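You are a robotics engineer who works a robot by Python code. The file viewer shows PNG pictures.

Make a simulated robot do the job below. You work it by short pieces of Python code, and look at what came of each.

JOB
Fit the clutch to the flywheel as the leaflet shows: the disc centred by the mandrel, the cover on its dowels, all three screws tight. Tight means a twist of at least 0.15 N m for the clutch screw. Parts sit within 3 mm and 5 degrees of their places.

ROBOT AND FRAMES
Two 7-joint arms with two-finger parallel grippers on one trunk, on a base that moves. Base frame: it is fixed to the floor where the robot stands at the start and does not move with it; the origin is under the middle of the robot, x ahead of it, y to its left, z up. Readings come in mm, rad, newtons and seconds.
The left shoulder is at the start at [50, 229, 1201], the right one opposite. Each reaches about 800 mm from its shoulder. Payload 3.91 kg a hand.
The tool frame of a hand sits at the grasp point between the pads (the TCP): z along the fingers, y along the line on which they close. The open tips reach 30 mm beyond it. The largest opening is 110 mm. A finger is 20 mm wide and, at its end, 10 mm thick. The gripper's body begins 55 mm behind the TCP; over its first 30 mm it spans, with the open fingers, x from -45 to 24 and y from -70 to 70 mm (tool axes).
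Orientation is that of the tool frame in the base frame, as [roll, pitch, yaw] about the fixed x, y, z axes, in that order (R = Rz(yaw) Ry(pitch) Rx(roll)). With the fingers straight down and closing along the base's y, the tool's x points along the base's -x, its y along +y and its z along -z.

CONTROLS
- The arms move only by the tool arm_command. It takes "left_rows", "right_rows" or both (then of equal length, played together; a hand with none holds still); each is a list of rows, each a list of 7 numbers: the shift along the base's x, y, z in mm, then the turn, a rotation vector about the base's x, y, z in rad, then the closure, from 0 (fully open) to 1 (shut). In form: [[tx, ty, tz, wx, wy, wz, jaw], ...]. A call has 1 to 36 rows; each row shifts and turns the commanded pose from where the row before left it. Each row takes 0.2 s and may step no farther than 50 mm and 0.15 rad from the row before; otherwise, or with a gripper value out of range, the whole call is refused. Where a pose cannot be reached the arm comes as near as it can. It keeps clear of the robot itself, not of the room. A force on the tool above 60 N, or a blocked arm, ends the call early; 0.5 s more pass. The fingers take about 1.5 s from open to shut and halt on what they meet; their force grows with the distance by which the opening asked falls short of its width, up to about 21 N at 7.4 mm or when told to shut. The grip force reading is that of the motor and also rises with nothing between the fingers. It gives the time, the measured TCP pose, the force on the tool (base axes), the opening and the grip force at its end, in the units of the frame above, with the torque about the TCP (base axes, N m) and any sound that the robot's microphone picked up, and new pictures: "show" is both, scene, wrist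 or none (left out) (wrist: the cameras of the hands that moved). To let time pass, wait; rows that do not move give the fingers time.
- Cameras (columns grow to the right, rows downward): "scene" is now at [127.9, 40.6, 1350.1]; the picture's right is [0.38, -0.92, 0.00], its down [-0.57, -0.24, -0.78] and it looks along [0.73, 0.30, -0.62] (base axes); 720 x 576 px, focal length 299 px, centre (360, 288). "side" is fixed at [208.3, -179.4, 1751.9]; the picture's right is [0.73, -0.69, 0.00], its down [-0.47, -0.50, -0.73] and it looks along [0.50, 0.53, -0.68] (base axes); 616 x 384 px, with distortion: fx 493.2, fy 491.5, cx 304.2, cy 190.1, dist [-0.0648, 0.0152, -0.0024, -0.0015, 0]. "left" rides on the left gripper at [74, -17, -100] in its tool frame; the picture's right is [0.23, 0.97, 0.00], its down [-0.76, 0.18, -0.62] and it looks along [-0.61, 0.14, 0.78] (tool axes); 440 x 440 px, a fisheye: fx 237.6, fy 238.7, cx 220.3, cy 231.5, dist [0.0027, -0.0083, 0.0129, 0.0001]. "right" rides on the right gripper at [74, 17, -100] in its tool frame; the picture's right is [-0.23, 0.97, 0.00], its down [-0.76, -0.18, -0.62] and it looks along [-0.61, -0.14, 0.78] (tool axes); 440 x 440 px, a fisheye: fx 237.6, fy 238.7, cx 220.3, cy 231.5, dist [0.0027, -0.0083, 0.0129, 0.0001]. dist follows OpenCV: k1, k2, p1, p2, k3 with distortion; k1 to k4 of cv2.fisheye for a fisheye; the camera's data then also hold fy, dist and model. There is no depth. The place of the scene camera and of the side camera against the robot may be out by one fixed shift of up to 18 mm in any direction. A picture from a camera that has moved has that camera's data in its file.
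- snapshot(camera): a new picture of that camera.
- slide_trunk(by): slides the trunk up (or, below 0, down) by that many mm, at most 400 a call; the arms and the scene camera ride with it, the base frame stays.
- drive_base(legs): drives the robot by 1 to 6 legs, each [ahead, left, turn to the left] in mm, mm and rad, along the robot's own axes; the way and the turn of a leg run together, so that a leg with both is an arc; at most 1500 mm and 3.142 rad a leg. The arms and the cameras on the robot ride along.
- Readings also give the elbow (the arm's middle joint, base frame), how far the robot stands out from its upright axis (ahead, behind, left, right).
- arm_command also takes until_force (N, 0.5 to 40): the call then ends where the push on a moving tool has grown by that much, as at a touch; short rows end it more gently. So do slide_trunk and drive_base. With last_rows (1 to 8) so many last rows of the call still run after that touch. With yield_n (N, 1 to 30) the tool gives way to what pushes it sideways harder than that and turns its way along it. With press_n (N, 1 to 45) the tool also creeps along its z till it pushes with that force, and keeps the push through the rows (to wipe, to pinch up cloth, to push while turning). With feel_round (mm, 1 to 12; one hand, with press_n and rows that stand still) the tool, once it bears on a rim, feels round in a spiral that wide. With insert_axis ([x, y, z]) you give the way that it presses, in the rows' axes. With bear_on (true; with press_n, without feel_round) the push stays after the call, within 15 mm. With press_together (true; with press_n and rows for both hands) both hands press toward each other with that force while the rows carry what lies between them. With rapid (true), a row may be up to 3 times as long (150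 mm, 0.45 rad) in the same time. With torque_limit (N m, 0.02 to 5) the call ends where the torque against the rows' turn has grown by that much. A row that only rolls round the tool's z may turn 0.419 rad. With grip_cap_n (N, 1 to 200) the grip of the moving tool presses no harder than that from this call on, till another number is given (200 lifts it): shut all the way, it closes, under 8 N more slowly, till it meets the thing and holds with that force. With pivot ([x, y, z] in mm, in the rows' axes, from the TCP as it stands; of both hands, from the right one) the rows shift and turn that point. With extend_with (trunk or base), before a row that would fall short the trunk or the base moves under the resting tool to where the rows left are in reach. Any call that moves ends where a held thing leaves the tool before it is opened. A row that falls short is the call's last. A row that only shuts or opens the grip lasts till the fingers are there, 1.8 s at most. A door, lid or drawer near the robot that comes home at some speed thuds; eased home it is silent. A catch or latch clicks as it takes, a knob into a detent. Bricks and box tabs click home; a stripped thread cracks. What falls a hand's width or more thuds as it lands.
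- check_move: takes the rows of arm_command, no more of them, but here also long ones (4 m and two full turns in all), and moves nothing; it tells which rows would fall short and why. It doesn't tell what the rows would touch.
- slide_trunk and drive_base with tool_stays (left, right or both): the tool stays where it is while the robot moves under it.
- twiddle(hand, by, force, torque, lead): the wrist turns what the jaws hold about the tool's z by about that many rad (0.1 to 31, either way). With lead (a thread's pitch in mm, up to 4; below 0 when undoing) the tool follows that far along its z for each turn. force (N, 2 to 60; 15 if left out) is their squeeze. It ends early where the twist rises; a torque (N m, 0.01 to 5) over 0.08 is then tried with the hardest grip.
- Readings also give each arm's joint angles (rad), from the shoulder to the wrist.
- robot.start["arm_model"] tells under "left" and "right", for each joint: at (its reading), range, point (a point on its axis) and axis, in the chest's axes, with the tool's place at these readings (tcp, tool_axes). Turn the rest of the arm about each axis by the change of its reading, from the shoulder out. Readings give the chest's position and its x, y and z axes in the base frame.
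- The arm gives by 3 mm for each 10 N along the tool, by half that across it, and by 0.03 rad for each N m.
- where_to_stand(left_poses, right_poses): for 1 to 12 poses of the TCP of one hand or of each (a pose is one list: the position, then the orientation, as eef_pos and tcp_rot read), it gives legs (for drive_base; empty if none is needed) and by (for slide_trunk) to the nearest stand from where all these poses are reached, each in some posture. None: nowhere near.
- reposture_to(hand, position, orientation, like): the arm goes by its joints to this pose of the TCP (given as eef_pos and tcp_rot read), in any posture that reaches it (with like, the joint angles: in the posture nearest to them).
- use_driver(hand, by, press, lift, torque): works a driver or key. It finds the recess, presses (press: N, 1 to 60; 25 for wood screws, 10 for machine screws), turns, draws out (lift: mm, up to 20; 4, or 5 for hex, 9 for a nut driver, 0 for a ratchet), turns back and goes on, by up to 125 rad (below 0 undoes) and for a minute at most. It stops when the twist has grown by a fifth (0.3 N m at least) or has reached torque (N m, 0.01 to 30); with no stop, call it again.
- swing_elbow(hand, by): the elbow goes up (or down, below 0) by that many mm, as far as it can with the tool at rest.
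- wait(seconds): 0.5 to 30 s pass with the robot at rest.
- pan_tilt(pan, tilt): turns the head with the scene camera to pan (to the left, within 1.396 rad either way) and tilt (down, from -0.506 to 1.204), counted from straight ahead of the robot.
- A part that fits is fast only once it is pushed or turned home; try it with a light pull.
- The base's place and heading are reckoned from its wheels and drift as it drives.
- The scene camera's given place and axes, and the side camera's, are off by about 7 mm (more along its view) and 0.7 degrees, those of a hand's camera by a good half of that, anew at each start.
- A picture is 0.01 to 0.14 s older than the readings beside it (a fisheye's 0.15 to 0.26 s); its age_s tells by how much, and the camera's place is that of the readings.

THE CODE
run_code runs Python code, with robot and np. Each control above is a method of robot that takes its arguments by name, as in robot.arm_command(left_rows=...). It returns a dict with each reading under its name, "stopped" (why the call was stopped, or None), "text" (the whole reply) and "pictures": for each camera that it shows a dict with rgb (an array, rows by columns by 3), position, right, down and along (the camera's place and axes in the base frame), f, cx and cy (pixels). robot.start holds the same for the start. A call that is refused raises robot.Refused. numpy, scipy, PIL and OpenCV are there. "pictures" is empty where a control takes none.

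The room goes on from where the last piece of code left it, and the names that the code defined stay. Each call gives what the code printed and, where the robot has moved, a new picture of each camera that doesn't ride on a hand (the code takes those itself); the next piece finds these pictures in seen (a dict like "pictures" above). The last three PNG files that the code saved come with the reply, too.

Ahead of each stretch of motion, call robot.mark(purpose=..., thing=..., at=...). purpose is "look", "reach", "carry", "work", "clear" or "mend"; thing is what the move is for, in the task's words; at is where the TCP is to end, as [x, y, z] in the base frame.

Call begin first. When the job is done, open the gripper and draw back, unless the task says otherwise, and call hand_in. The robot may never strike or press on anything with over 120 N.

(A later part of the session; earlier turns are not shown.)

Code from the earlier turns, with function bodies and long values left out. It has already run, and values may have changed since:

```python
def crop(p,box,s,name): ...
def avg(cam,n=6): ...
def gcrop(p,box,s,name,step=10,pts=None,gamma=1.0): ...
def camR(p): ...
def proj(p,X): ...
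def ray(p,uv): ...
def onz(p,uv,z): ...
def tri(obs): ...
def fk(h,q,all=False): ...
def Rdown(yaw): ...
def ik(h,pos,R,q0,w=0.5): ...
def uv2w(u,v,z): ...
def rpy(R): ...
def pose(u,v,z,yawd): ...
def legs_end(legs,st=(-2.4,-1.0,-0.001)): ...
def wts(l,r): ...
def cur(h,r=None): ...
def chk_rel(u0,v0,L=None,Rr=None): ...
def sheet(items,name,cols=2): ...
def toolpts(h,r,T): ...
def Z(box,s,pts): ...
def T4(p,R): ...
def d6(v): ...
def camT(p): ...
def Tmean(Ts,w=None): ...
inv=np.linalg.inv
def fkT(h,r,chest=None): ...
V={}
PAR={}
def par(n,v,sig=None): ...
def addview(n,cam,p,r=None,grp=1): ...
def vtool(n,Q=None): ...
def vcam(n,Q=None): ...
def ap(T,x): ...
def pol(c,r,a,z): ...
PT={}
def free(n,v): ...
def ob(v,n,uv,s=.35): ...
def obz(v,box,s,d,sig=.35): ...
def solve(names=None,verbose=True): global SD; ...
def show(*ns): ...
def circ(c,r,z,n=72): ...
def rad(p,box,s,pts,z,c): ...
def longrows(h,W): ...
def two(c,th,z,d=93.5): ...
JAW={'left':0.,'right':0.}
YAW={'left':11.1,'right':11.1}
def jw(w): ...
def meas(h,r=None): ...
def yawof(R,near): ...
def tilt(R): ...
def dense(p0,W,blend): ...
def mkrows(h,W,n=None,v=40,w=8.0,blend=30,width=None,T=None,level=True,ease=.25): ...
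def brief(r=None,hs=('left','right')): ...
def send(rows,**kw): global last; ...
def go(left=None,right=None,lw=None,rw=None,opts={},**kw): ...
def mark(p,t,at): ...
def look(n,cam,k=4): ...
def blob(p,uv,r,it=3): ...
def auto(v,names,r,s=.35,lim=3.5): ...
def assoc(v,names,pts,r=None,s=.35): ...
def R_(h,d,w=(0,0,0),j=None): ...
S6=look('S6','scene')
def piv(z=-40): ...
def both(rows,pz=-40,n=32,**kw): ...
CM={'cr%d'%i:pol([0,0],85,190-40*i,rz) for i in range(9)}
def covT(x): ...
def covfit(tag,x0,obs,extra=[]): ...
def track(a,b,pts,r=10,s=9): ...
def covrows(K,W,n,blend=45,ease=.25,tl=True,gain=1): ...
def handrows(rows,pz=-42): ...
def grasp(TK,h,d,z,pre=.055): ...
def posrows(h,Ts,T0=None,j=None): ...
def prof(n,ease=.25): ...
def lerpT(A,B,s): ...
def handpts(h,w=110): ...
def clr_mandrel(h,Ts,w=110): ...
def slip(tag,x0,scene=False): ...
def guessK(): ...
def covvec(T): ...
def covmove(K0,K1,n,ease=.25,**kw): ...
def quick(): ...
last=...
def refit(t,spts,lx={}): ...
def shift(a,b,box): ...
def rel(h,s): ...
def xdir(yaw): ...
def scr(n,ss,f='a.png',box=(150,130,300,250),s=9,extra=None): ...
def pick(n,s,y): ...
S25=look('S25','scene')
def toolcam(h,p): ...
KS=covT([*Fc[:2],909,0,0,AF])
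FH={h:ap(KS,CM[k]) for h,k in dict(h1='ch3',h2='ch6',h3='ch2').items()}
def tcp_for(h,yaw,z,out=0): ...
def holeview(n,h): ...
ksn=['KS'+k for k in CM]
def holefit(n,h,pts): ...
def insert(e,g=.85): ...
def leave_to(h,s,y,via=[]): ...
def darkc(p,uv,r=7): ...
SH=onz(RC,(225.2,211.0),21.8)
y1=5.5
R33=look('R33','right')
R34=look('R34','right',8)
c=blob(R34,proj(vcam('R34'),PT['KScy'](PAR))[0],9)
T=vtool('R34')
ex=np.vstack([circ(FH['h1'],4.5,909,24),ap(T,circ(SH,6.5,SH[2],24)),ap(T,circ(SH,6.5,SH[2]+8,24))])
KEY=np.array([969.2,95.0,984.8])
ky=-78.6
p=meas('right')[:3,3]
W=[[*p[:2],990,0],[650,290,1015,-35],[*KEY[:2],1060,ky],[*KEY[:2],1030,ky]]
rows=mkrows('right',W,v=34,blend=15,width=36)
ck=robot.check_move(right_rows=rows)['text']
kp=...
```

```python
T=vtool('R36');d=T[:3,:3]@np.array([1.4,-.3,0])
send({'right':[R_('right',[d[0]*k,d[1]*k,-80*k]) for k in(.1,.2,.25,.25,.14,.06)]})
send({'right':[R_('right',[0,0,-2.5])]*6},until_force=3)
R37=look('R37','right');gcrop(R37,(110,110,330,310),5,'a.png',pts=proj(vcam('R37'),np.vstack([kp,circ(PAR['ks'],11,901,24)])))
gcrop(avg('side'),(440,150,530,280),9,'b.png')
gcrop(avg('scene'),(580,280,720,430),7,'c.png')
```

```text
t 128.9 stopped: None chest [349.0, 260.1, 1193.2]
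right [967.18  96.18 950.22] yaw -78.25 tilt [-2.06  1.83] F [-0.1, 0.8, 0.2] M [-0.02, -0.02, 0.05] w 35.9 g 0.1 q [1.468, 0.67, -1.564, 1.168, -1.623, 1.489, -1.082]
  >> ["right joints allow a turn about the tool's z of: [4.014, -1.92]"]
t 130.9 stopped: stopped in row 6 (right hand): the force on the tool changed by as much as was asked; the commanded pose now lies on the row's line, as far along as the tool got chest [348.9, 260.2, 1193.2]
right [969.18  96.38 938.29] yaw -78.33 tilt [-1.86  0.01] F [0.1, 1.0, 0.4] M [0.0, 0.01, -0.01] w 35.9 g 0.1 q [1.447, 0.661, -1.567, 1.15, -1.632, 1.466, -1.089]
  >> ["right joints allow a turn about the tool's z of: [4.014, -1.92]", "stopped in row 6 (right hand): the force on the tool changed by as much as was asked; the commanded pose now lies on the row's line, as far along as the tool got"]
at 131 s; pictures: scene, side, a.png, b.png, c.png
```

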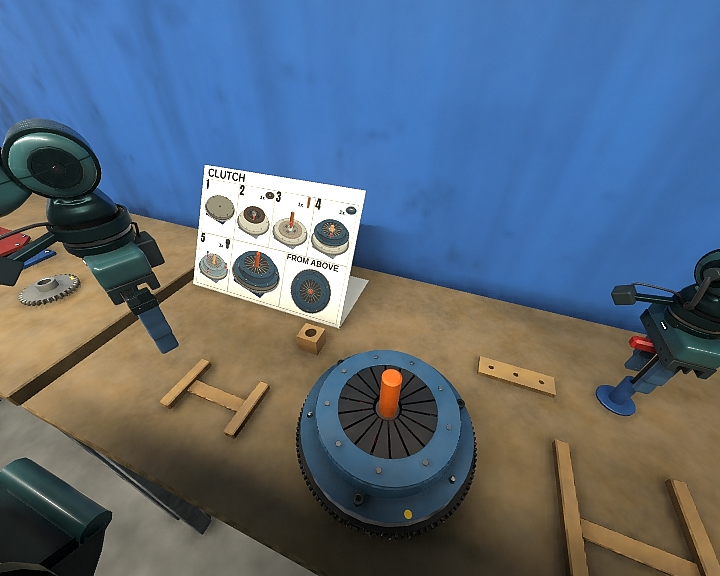

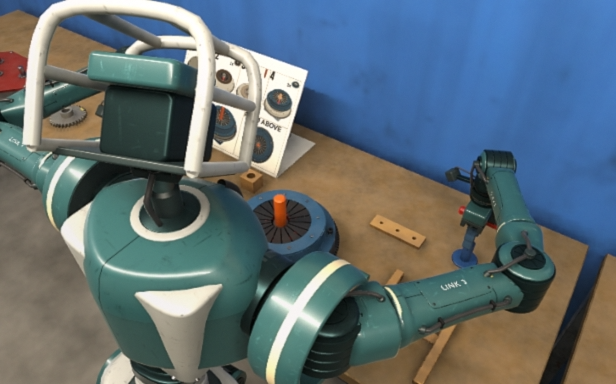

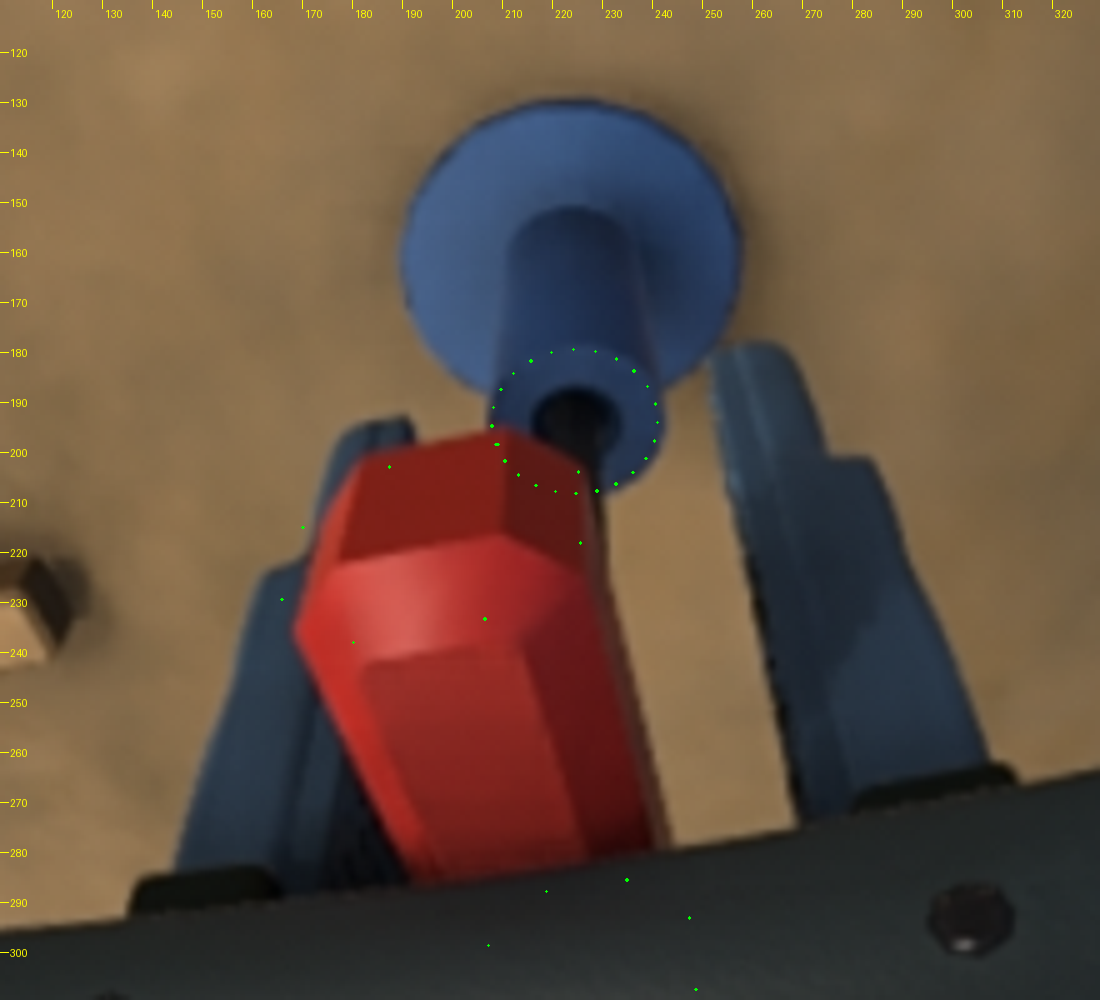

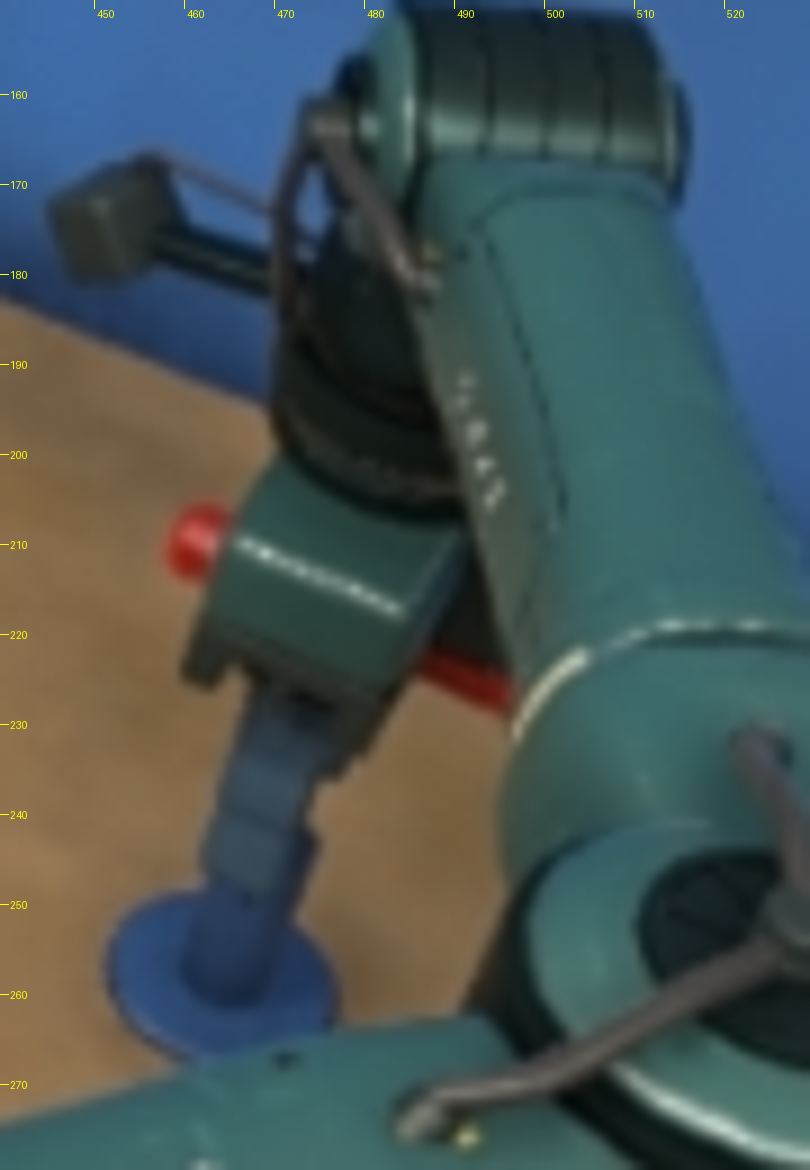

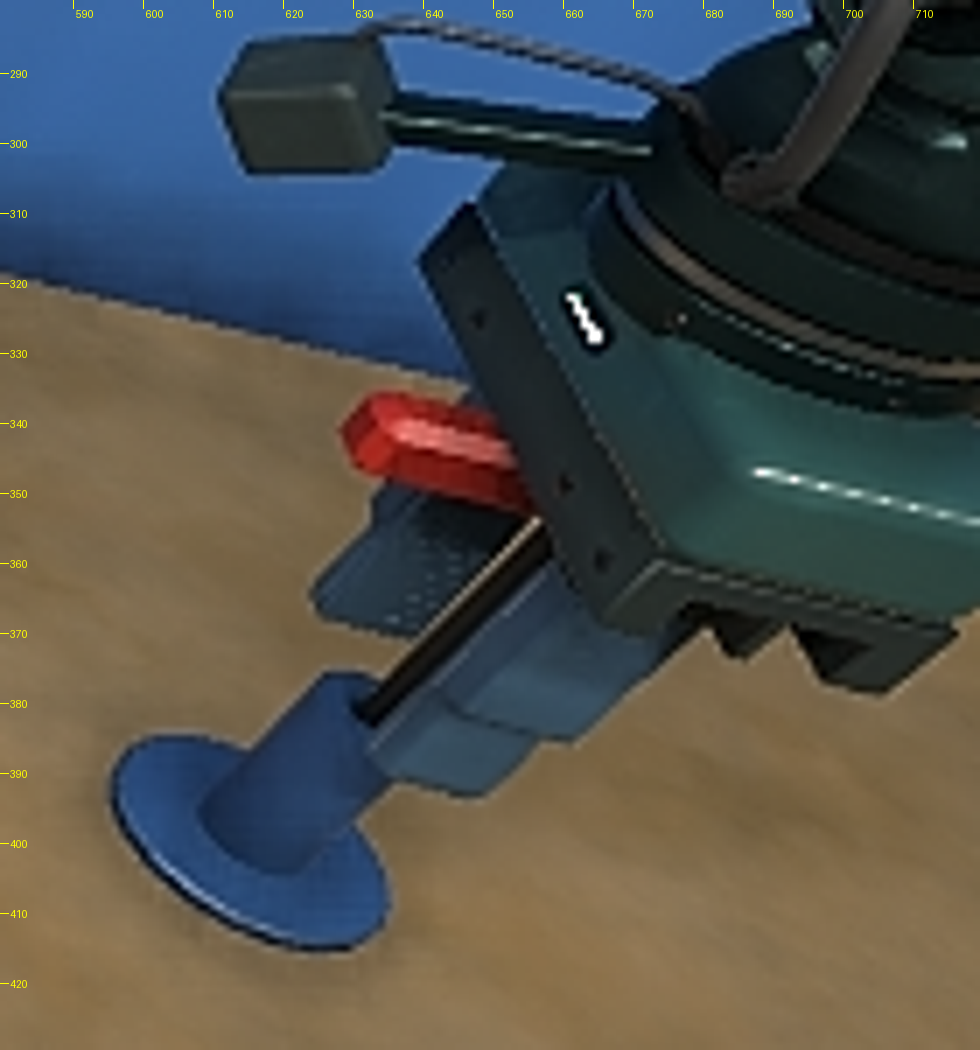

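```python
send({'right':[R_('right',[0,0,0],j=1)]})
R38=look('R38','right');TKEY=Tmean([vtool('R37'),vtool('R38')])
p=meas('right')[:3,3]
if 12<last['right_width']<20:
    mark('carry','key',[*FH['h3'][:2],1020])
    go(right=[[*p[:2],1045,ky],[*FH['h3'][:2],1062,ky],[*FH['h3'][:2],1030,ky]],v=28,blend=20)
    R39=look('R39','right');S39=look('S39','scene');D39=avg('side')
    T=vtool('R39');axp=ap(T,[[0,0,z] for z in range(30,101,10)])
    gcrop(R39,(150,120,300,270),8,'a.png',pts=proj(vcam('R39'),np.vstack([axp,circ(FH['h3'],6.5,921,24)]+[ap(KS,CM[k])[None] for k in CM if k[1]=='r'])),gamma=.65)
    gcrop(S39,(420,330,520,430),10,'b.png',pts=proj(vcam('S39'),axp),gamma=.65)
    gcrop(D39,(290,170,370,250),12,'c.png',pts=proj(vcam('D0'),axp),gamma=.65)
```

```text
t 131.7 stopped: None chest [348.9, 260.2, 1193.2]
right [969.16  96.38 938.32] yaw -78.33 tilt [-1.87  0.06] F [0.1, 0.3, -0.7] M [-0.01, -0.01, 0.03] w 15.4 g 20.5 q [1.447, 0.661, -1.567, 1.15, -1.632, 1.466, -1.089]
  >> ["right joints allow a turn about the tool's z of: [4.014, -1.92]"]
t 136.2 stopped: None chest [349.0, 260.2, 1193.0]
right [ 754.28  330.13 1029.13] yaw -78.65 tilt [2.89 3.02] F [-0.9, -0.6, -0.5] M [0.0, -0.01, 0.0] w 15.1 g 21.4 q [1.597, 0.311, -1.518, 1.744, -1.532, 1.623, -0.14]
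  >> ["right joints allow a turn about the tool's z of: [3.142, -2.793]"]
at 136 s; pictures: scene, side, a.png, b.png, c.png
```

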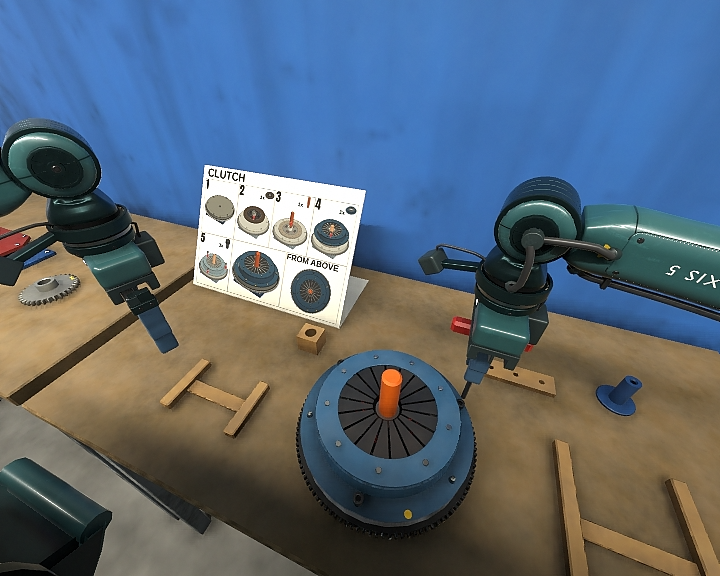

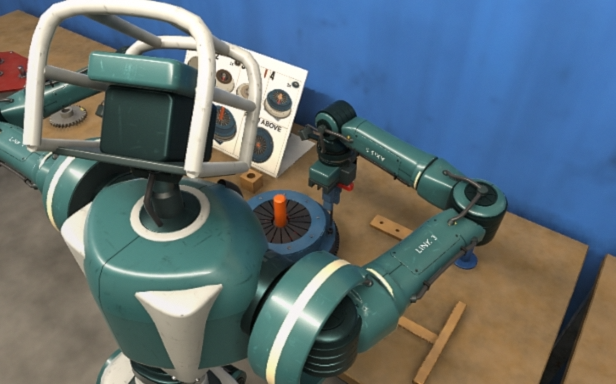

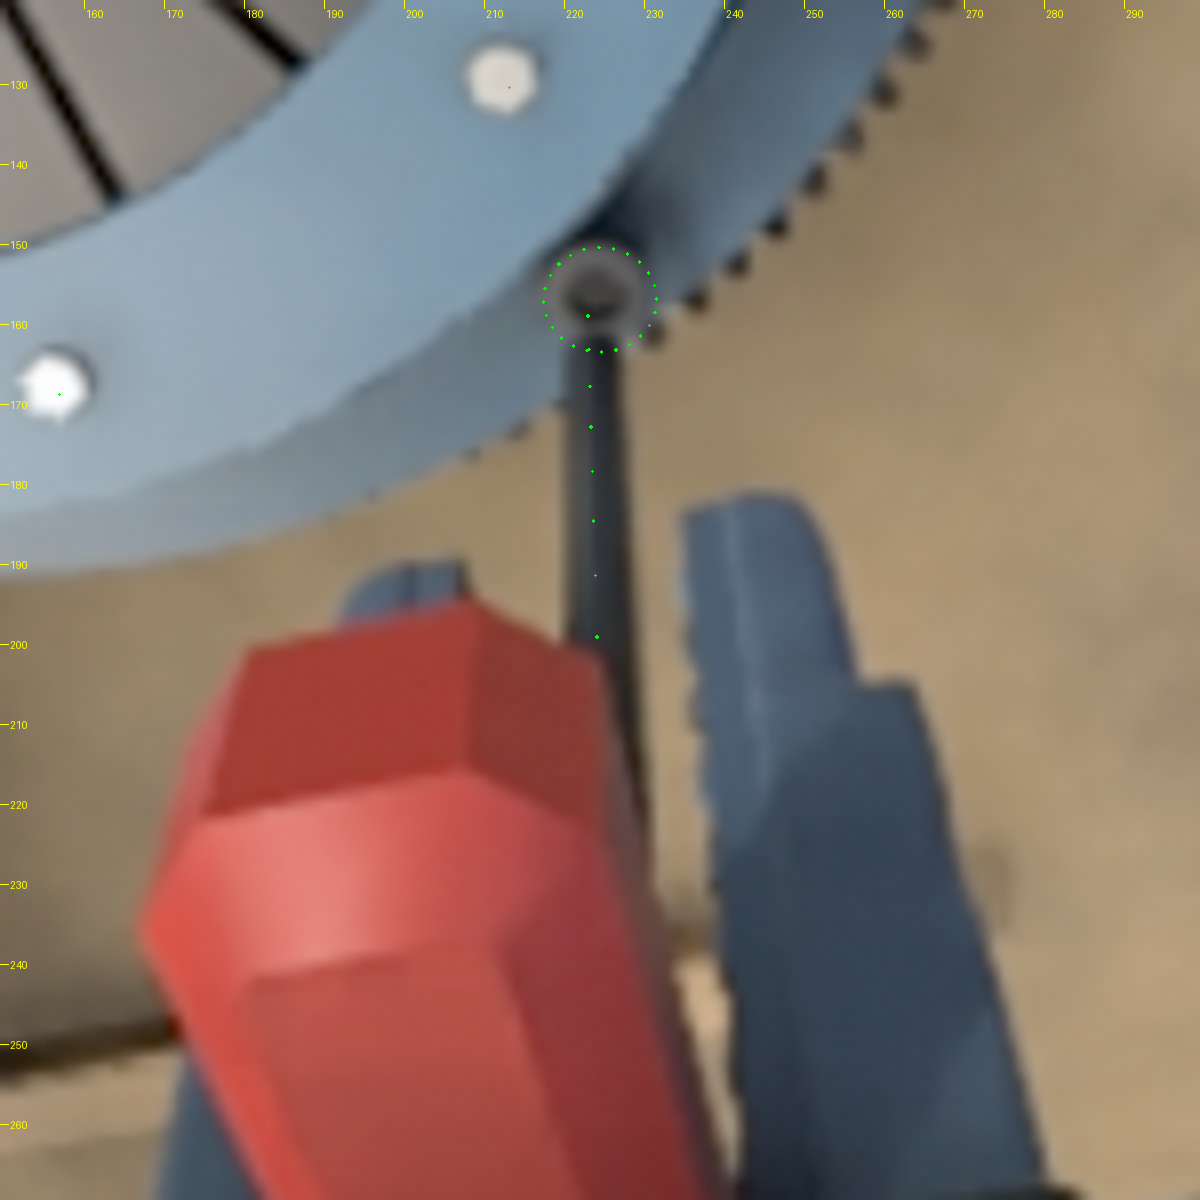

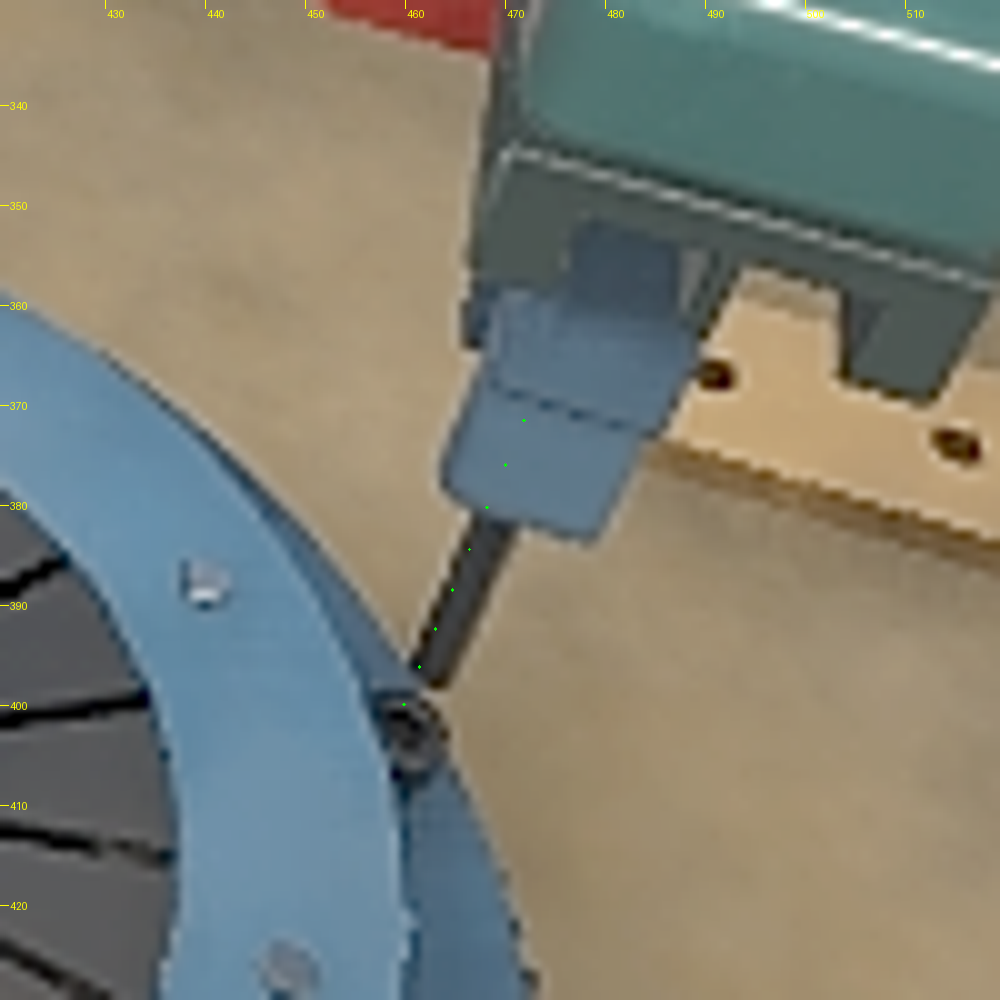

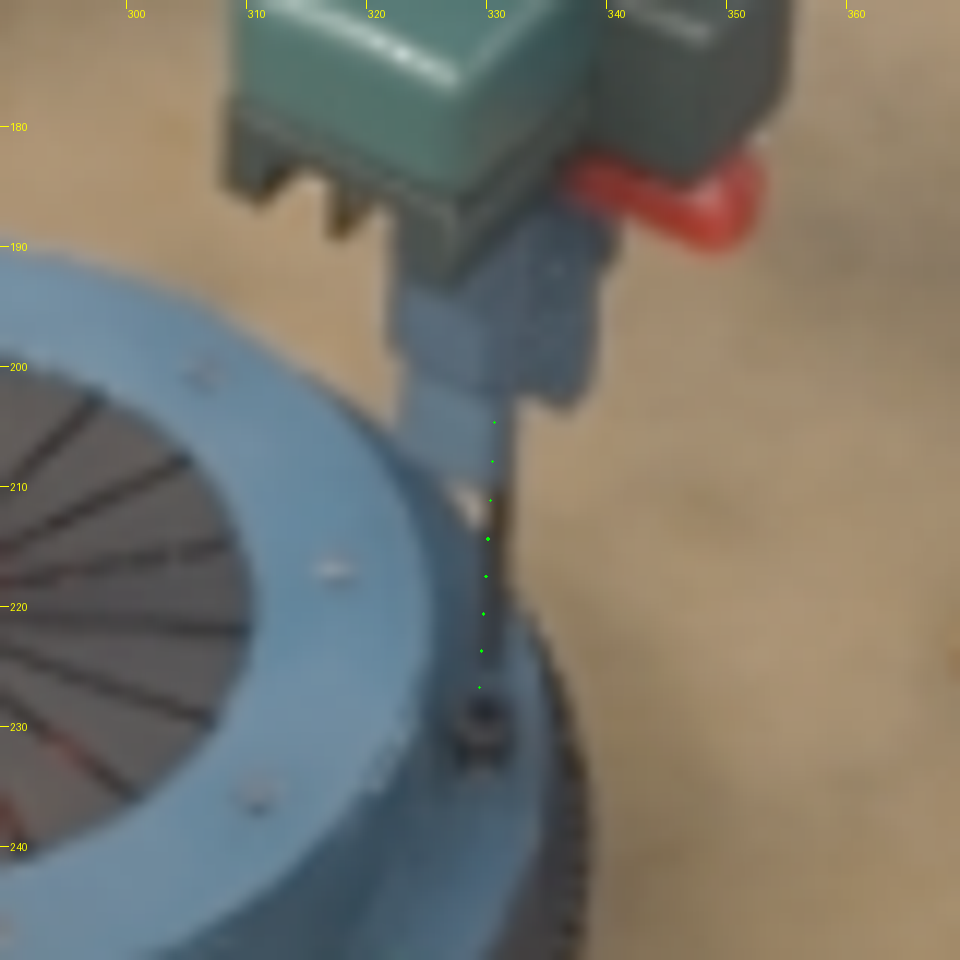

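```python
for h in FH: PT['top'+h]=lambda Q,h=h:np.r_[FH[h][:2],921.]
assoc('R39',ksn[:9]+['toph3'],Z((150,120),8,[(502,80),(55,388),(596,294)]),s=.35)
def scenefit(n):
    auto(n,['KScy'],6.5);auto(n,['KScr0','KScr8','KScr1','KScr2'],5);solve(['v_'+n],False)
scenefit('S39');solve(['v_R39'],False);T=vtool('R39')
X,res=tri([(vcam('R39'),(223.3,164.6)),(vcam('S39'),(462.6,396.7))]);KT=ap(inv(T),X);print(X,res,KT,T[:3,3],FH['h3'])
d=np.r_[FH['h3'][:2],926.5]-X;print(d)
if np.linalg.norm(d[:2])<3 and -16<d[2]<-6:
    send({'right':[R_('right',d*k) for k in(.3,.45,.25)]})
    R40=look('R40','right');T=vtool('R40');print(ap(T,KT))
    def keyview(n,h,f='a.png',top=921):
        T=vtool(n);gcrop(V[n]['p'],(150,120,300,230),8,f,pts=proj(vcam(n),np.vstack([ap(T,circ(KT,3.2,KT[2],12)),circ(FH[h],6.5,top,24)]+[ap(KS,CM[k])[None] for k in CM if k[1]=='r'])),gamma=.65)
    keyview('R40','h3')
```

```text
[754.68 328.59 939.36] [[-0.0, -0.1], [0.1, -0.0]] [-1.1  -0.13 89.73] [ 754.92  329.4  1029.09] [755.47 329.29 909.  ]
[  0.78   0.7  -12.86]
t 137.3 stopped: None chest [349.0, 260.2, 1193.0]
right [ 755.09  329.59 1016.52] yaw -78.69 tilt [5.  3.6] F [-0.8, 0.6, -0.5] M [0.01, -0.02, 0.01] w 15.1 g 20.9 q [1.576, 0.314, -1.534, 1.744, -1.555, 1.602, -0.143]
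  >> ["right joints allow a turn about the tool's z of: [3.142, -2.793]"]
[754.71 328.58 926.88]
at 137 s; pictures: scene, side, a.png
```

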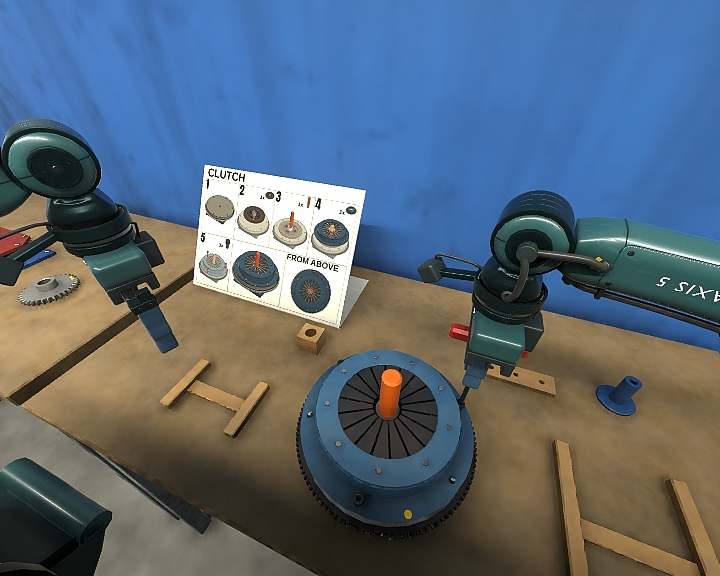

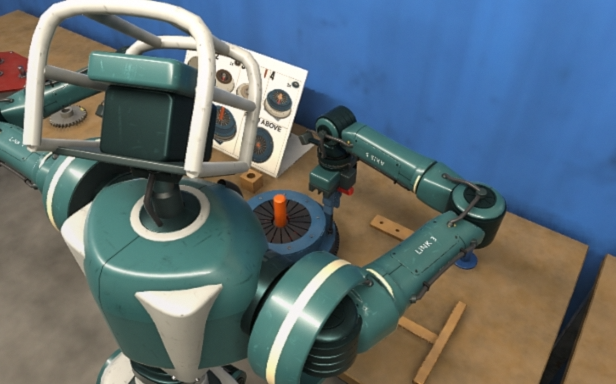

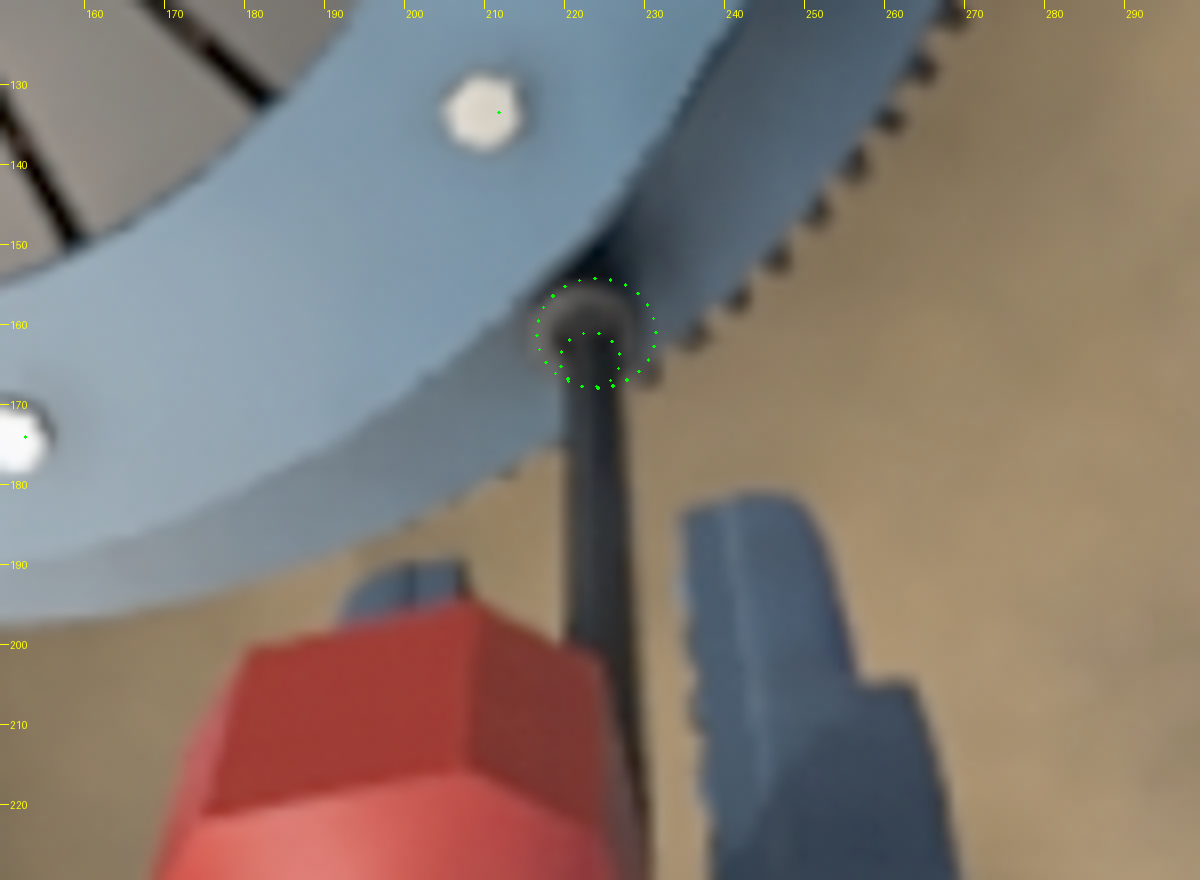

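```python
import inspect
print(last['text'])
T=meas('right'); print(T, tilt(T[:3,:3]), ap(T,KT), YAW, JAW)
```

```text
time: 137.3
left_eef_pos: [560.4, 727.8, 1058.8]
left_tcp_rot: [-3.14, -0.004, 2.962]
left_force: [-0.1, 1.0, 0.8]
left_wrist_torque: [0.01, -0.01, 0.01]
left_width: 110.0
left_gripper_force: 0.0
left_joint angles: [1.651, 1.703, -1.438, 2.182, 1.688, -1.754, 0.117]
left_elbow: [272.7, 791.8, 1194.6]
right_eef_pos: [754.7, 329.9, 1016.5]
right_tcp_rot: [-3.14, -0.005, 1.769]
right_force: [-0.8, 0.6, -0.5]
right_wrist_torque: [0.01, -0.02, 0.01]
right_width: 15.1
right_gripper_force: 20.9
right_joint angles: [1.576, 0.314, -1.534, 1.744, -1.555, 1.602, -0.143]
right_elbow: [751.8, 31.7, 1195.2]
right joints allow a turn about the tool's z of: [3.142, -2.793]
trunk travel left (down, up): [-413.0, 90.0]
robot x, y, heading: [348.6, 260.9, 0.192]
stands out: [469.0, 295.0, 599.0, 357.0]
chest position: [349.0, 260.2, 1193.0]
chest axes: [[0.9813, 0.1927, -0.0001], [-0.1927, 0.9813, -0.0001], [0.0, 0.0001, 1.0]]
head pan, tilt: [0.391, 0.668]
[[  -0.2     0.98   -0.    755.09]
 [   0.98    0.2     0.01  329.59]
 [   0.01   -0.     -1.   1016.52]
 [   0.      0.      0.      1.  ]] [0.01 0.   0.  ] [754.86 328.93 926.78] {'left': np.float64(-10.161699630219154), 'right': np.float64(-78.68949065581118)} {'left': 0.0, 'right': 1.0}
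at 137 s; pictures: none, as the robot has not moved
```

```python
from PIL import Image
ps=avg('scene'); pd=avg('side')
def sv(p,f,s=2):
    a=p['rgb'] if isinstance(p,dict) else p
    im=Image.fromarray(np.clip(a,0,255).astype(np.uint8)); im.resize((im.width*s,im.height*s),Image.LANCZOS).save(f)
sv(ps,'a.png'); sv(pd,'b.png')
print(list(V.keys()))
print(robot.start['text'][:3000])
```

```text
['S0', 'D0', 'L0', 'R0', 'S1', 'L1', 'R1', 'L2', 'R2', 'L3', 'L4', 'S4', 'L5', 'L6', 'S6', 'L7', 'L8', 'S8', 'L9', 'S9', 'L10', 'R10', 'L11', 'R11', 'L12', 'R12', 'L13', 'R13', 'L14', 'R14', 'S14', 'L15', 'R15', 'L16', 'R16', 'L17', 'R17', 'L18', 'R18', 'L19', 'R19', 'L20', 'R20', 'S20', 'L21', 'R21', 'S21', 'L22', 'R22', 'S22', 'L23', 'R23', 'S23', 'R24', 'R25', 'S25', 'R26', 'R27', 'R28', 'R29', 'R30', 'R31', 'R32', 'R33', 'R34', 'R35', 'R36', 'S36', 'R37', 'R38', 'R39', 'S39', 'R40']
time: 0.0
left_eef_pos: [343.7, 474.0, 1121.5]
left_tcp_rot: [-3.141, 0.001, -3.14]
left_force: [0.6, 0.5, 0.4]
left_wrist_torque: [0.0, -0.04, 0.0]
left_width: 110.2
left_gripper_force: 0.0
left_joint angles: [0.414, 1.571, -0.052, 1.852, 1.676, -1.918, 0.302]
left_elbow: [70.8, 539.8, 1207.0]
right_eef_pos: [416.7, -0.5, 1171.7]
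right_tcp_rot: [-3.141, -0.001, 3.141]
right_force: [-0.4, 1.0, 0.0]
right_wrist_torque: [0.02, -0.02, 0.04]
right_width: 109.9
right_gripper_force: 0.0
right_joint angles: [1.649, 0.18, -1.152, 1.567, -1.487, 2.002, -1.719]
right_elbow: [354.1, -265.2, 1234.5]
trunk travel left (down, up): [-421.0, 82.0]
robot x, y, heading: [-2.4, -1.0, -0.001]
stands out: [461.0, 295.0, 594.0, 330.0]
chest position: [1.1, -0.4, 1202.1]
chest axes: [[1.0, 0.0, 0.0], [0.0, 1.0, 0.0], [0.0, 0.0, 1.0]]
head pan, tilt: [0.391, 0.668]
at 137 s; pictures: a.png, b.png
```

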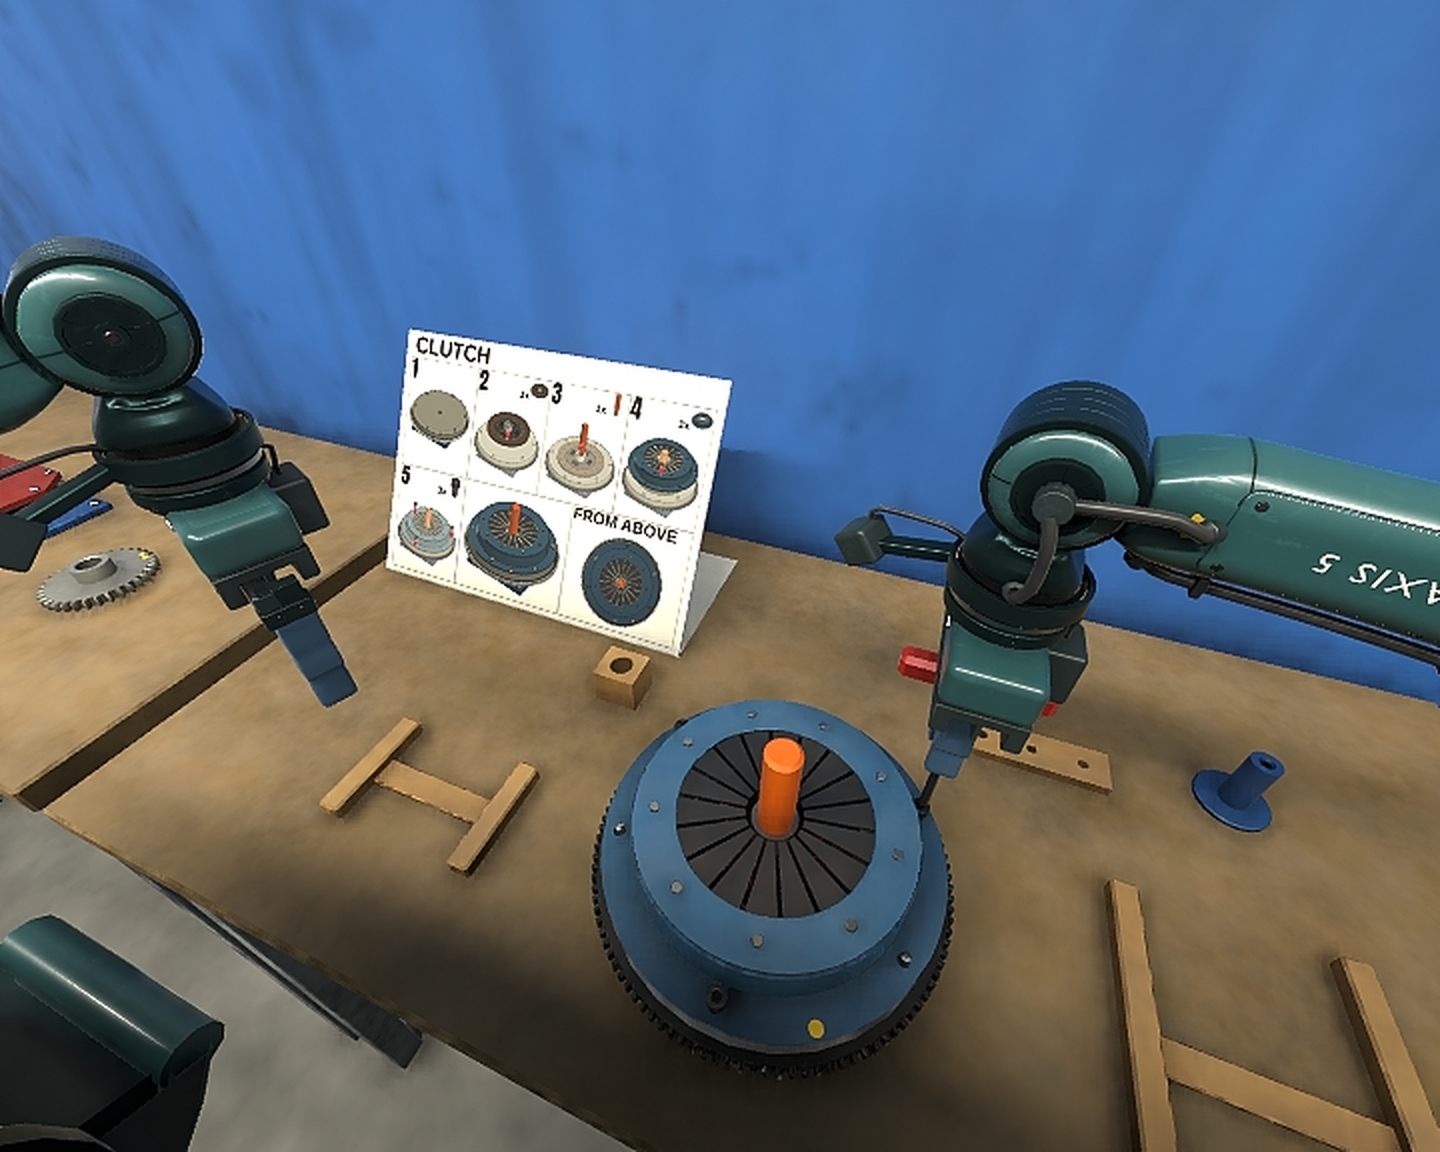

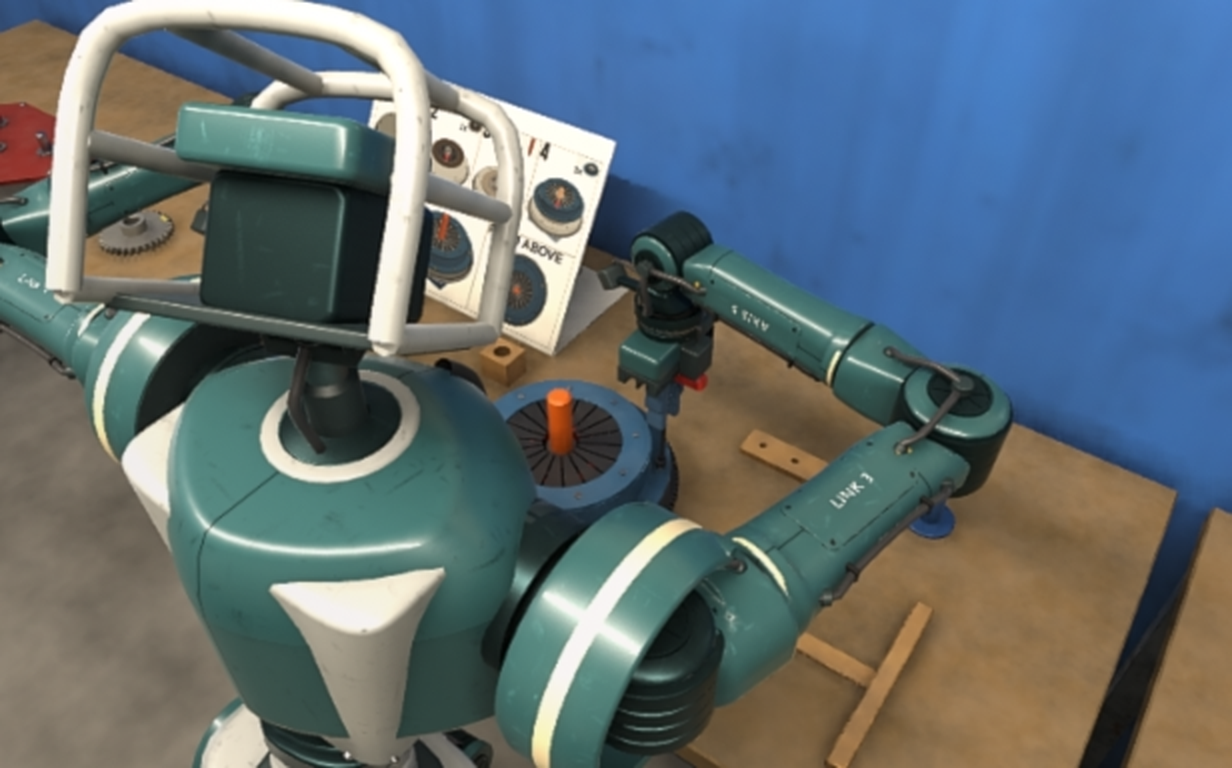

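```python
mark('work','clutch screw',[755.5,329.3,1003])
last=robot.use_driver(hand='right',by=45,press=10,lift=5,torque=0.3)
print(last['text'])
brief()
T=meas('right'); print(ap(T,KT))
```

```text
time: 194.6
left_eef_pos: [560.5, 727.7, 1059.1]
left_tcp_rot: [-3.14, -0.003, 2.962]
left_force: [-0.7, 0.5, 0.1]
left_wrist_torque: [-0.01, 0.0, -0.02]
left_width: 110.0
left_gripper_force: 0.0
left_joint angles: [1.651, 1.703, -1.438, 2.182, 1.688, -1.756, 0.117]
left_elbow: [272.7, 791.8, 1194.6]
right_eef_pos: [757.1, 327.8, 1017.7]
right_tcp_rot: [3.135, -0.007, -0.909]
right_force: [-1.0, 0.8, -0.2]
right_wrist_torque: [0.02, 0.03, 0.01]
right_width: 15.1
right_gripper_force: 20.7
right_joint angles: [1.456, 0.297, -1.393, 1.74, -1.656, 1.74, 2.527]
right_elbow: [751.4, 34.6, 1158.1]
trunk travel left (down, up): [-413.0, 90.0]
robot x, y, heading: [348.6, 260.9, 0.192]
stands out: [474.0, 295.0, 599.0, 357.0]
chest position: [349.0, 260.2, 1193.0]
chest axes: [[0.9813, 0.1927, 0.0], [-0.1927, 0.9813, 0.0], [0.0, 0.0, 1.0]]
head pan, tilt: [0.391, 0.668]
turned: 6.126
t 194.6 stopped: None chest [349.0, 260.2, 1193.0]
left [ 560.23  727.73 1059.43] yaw -10.25 tilt [-1.03  4.63] F [-0.7, 0.5, 0.1] M [-0.01, 0.0, -0.02] w 110.0 g 0.0 q [1.651, 1.703, -1.438, 2.182, 1.688, -1.756, 0.117]
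right [ 756.68  327.75 1017.81] yaw -232.01 tilt [-9.48  0.18] F [-1.0, 0.8, -0.2] M [0.02, 0.03, 0.01] w 15.1 g 20.7 q [1.456, 0.297, -1.393, 1.74, -1.656, 1.74, 2.527]
  >> ['turned: 6.126']
[756.09 327.85 928.07]
at 195 s; pictures: scene, side
```

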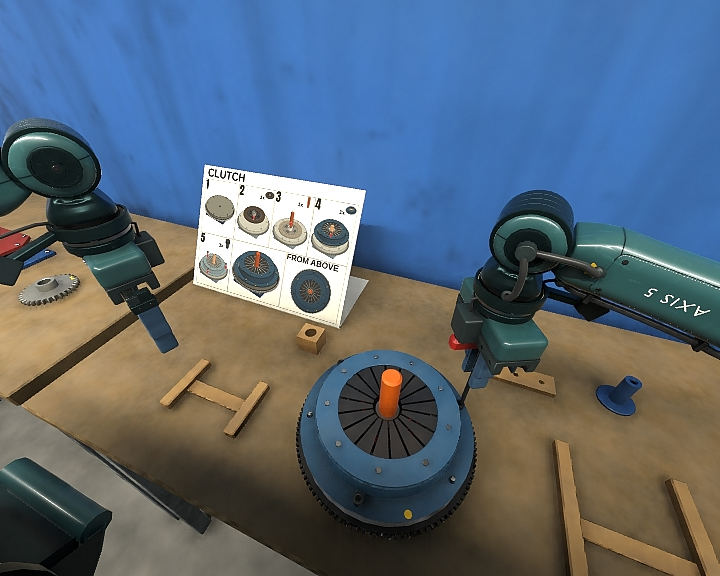

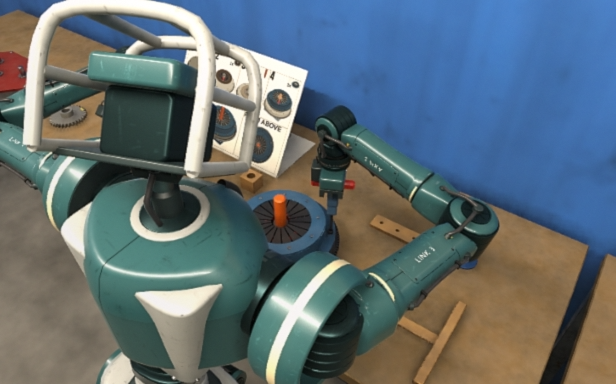

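```python
YAW['right']=yawof(meas('right')[:3,:3],-232)
print({k:v for k,v in last.items() if k not in('text','pictures')})
look('R41','right')
keyview('R41','h3','a.png',top=920)
gcrop(V['R41']['p'],(150,120,300,230),8,'b.png',gamma=.65)
sv(V['R41']['p'],'c.png')
```

```text
{'stopped': None, 'time': 194.6, 'left_eef_pos': [560.5, 727.7, 1059.1], 'left_tcp_rot': [-3.14, -0.003, 2.962], 'left_force': [-0.7, 0.5, 0.1], 'left_wrist_torque': [-0.01, 0.0, -0.02], 'left_width': 110.0, 'left_gripper_force': 0.0, 'left_joint angles': [1.651, 1.703, -1.438, 2.182, 1.688, -1.756, 0.117], 'left_elbow': [272.7, 791.8, 1194.6], 'right_eef_pos': [757.1, 327.8, 1017.7], 'right_tcp_rot': [3.135, -0.007, -0.909], 'right_force': [-1.0, 0.8, -0.2], 'right_wrist_torque': [0.02, 0.03, 0.01], 'right_width': 15.1, 'right_gripper_force': 20.7, 'right_joint angles': [1.456, 0.297, -1.393, 1.74, -1.656, 1.74, 2.527], 'right_elbow': [751.4, 34.6, 1158.1], 'trunk travel left (down, up)': [-413.0, 90.0], 'robot x, y, heading': [348.6, 260.9, 0.192], 'stands out': [474.0, 295.0, 599.0, 357.0], 'chest position': [349.0, 260.2, 1193.0], 'chest axes': [[0.9813, 0.1927, 0.0], [-0.1927, 0.9813, 0.0], [0.0, 0.0, 1.0]], 'head pan, tilt': [0.391, 0.668], 'turned': 6.126}
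at 195 s; pictures: a.png, b.png, c.png
```

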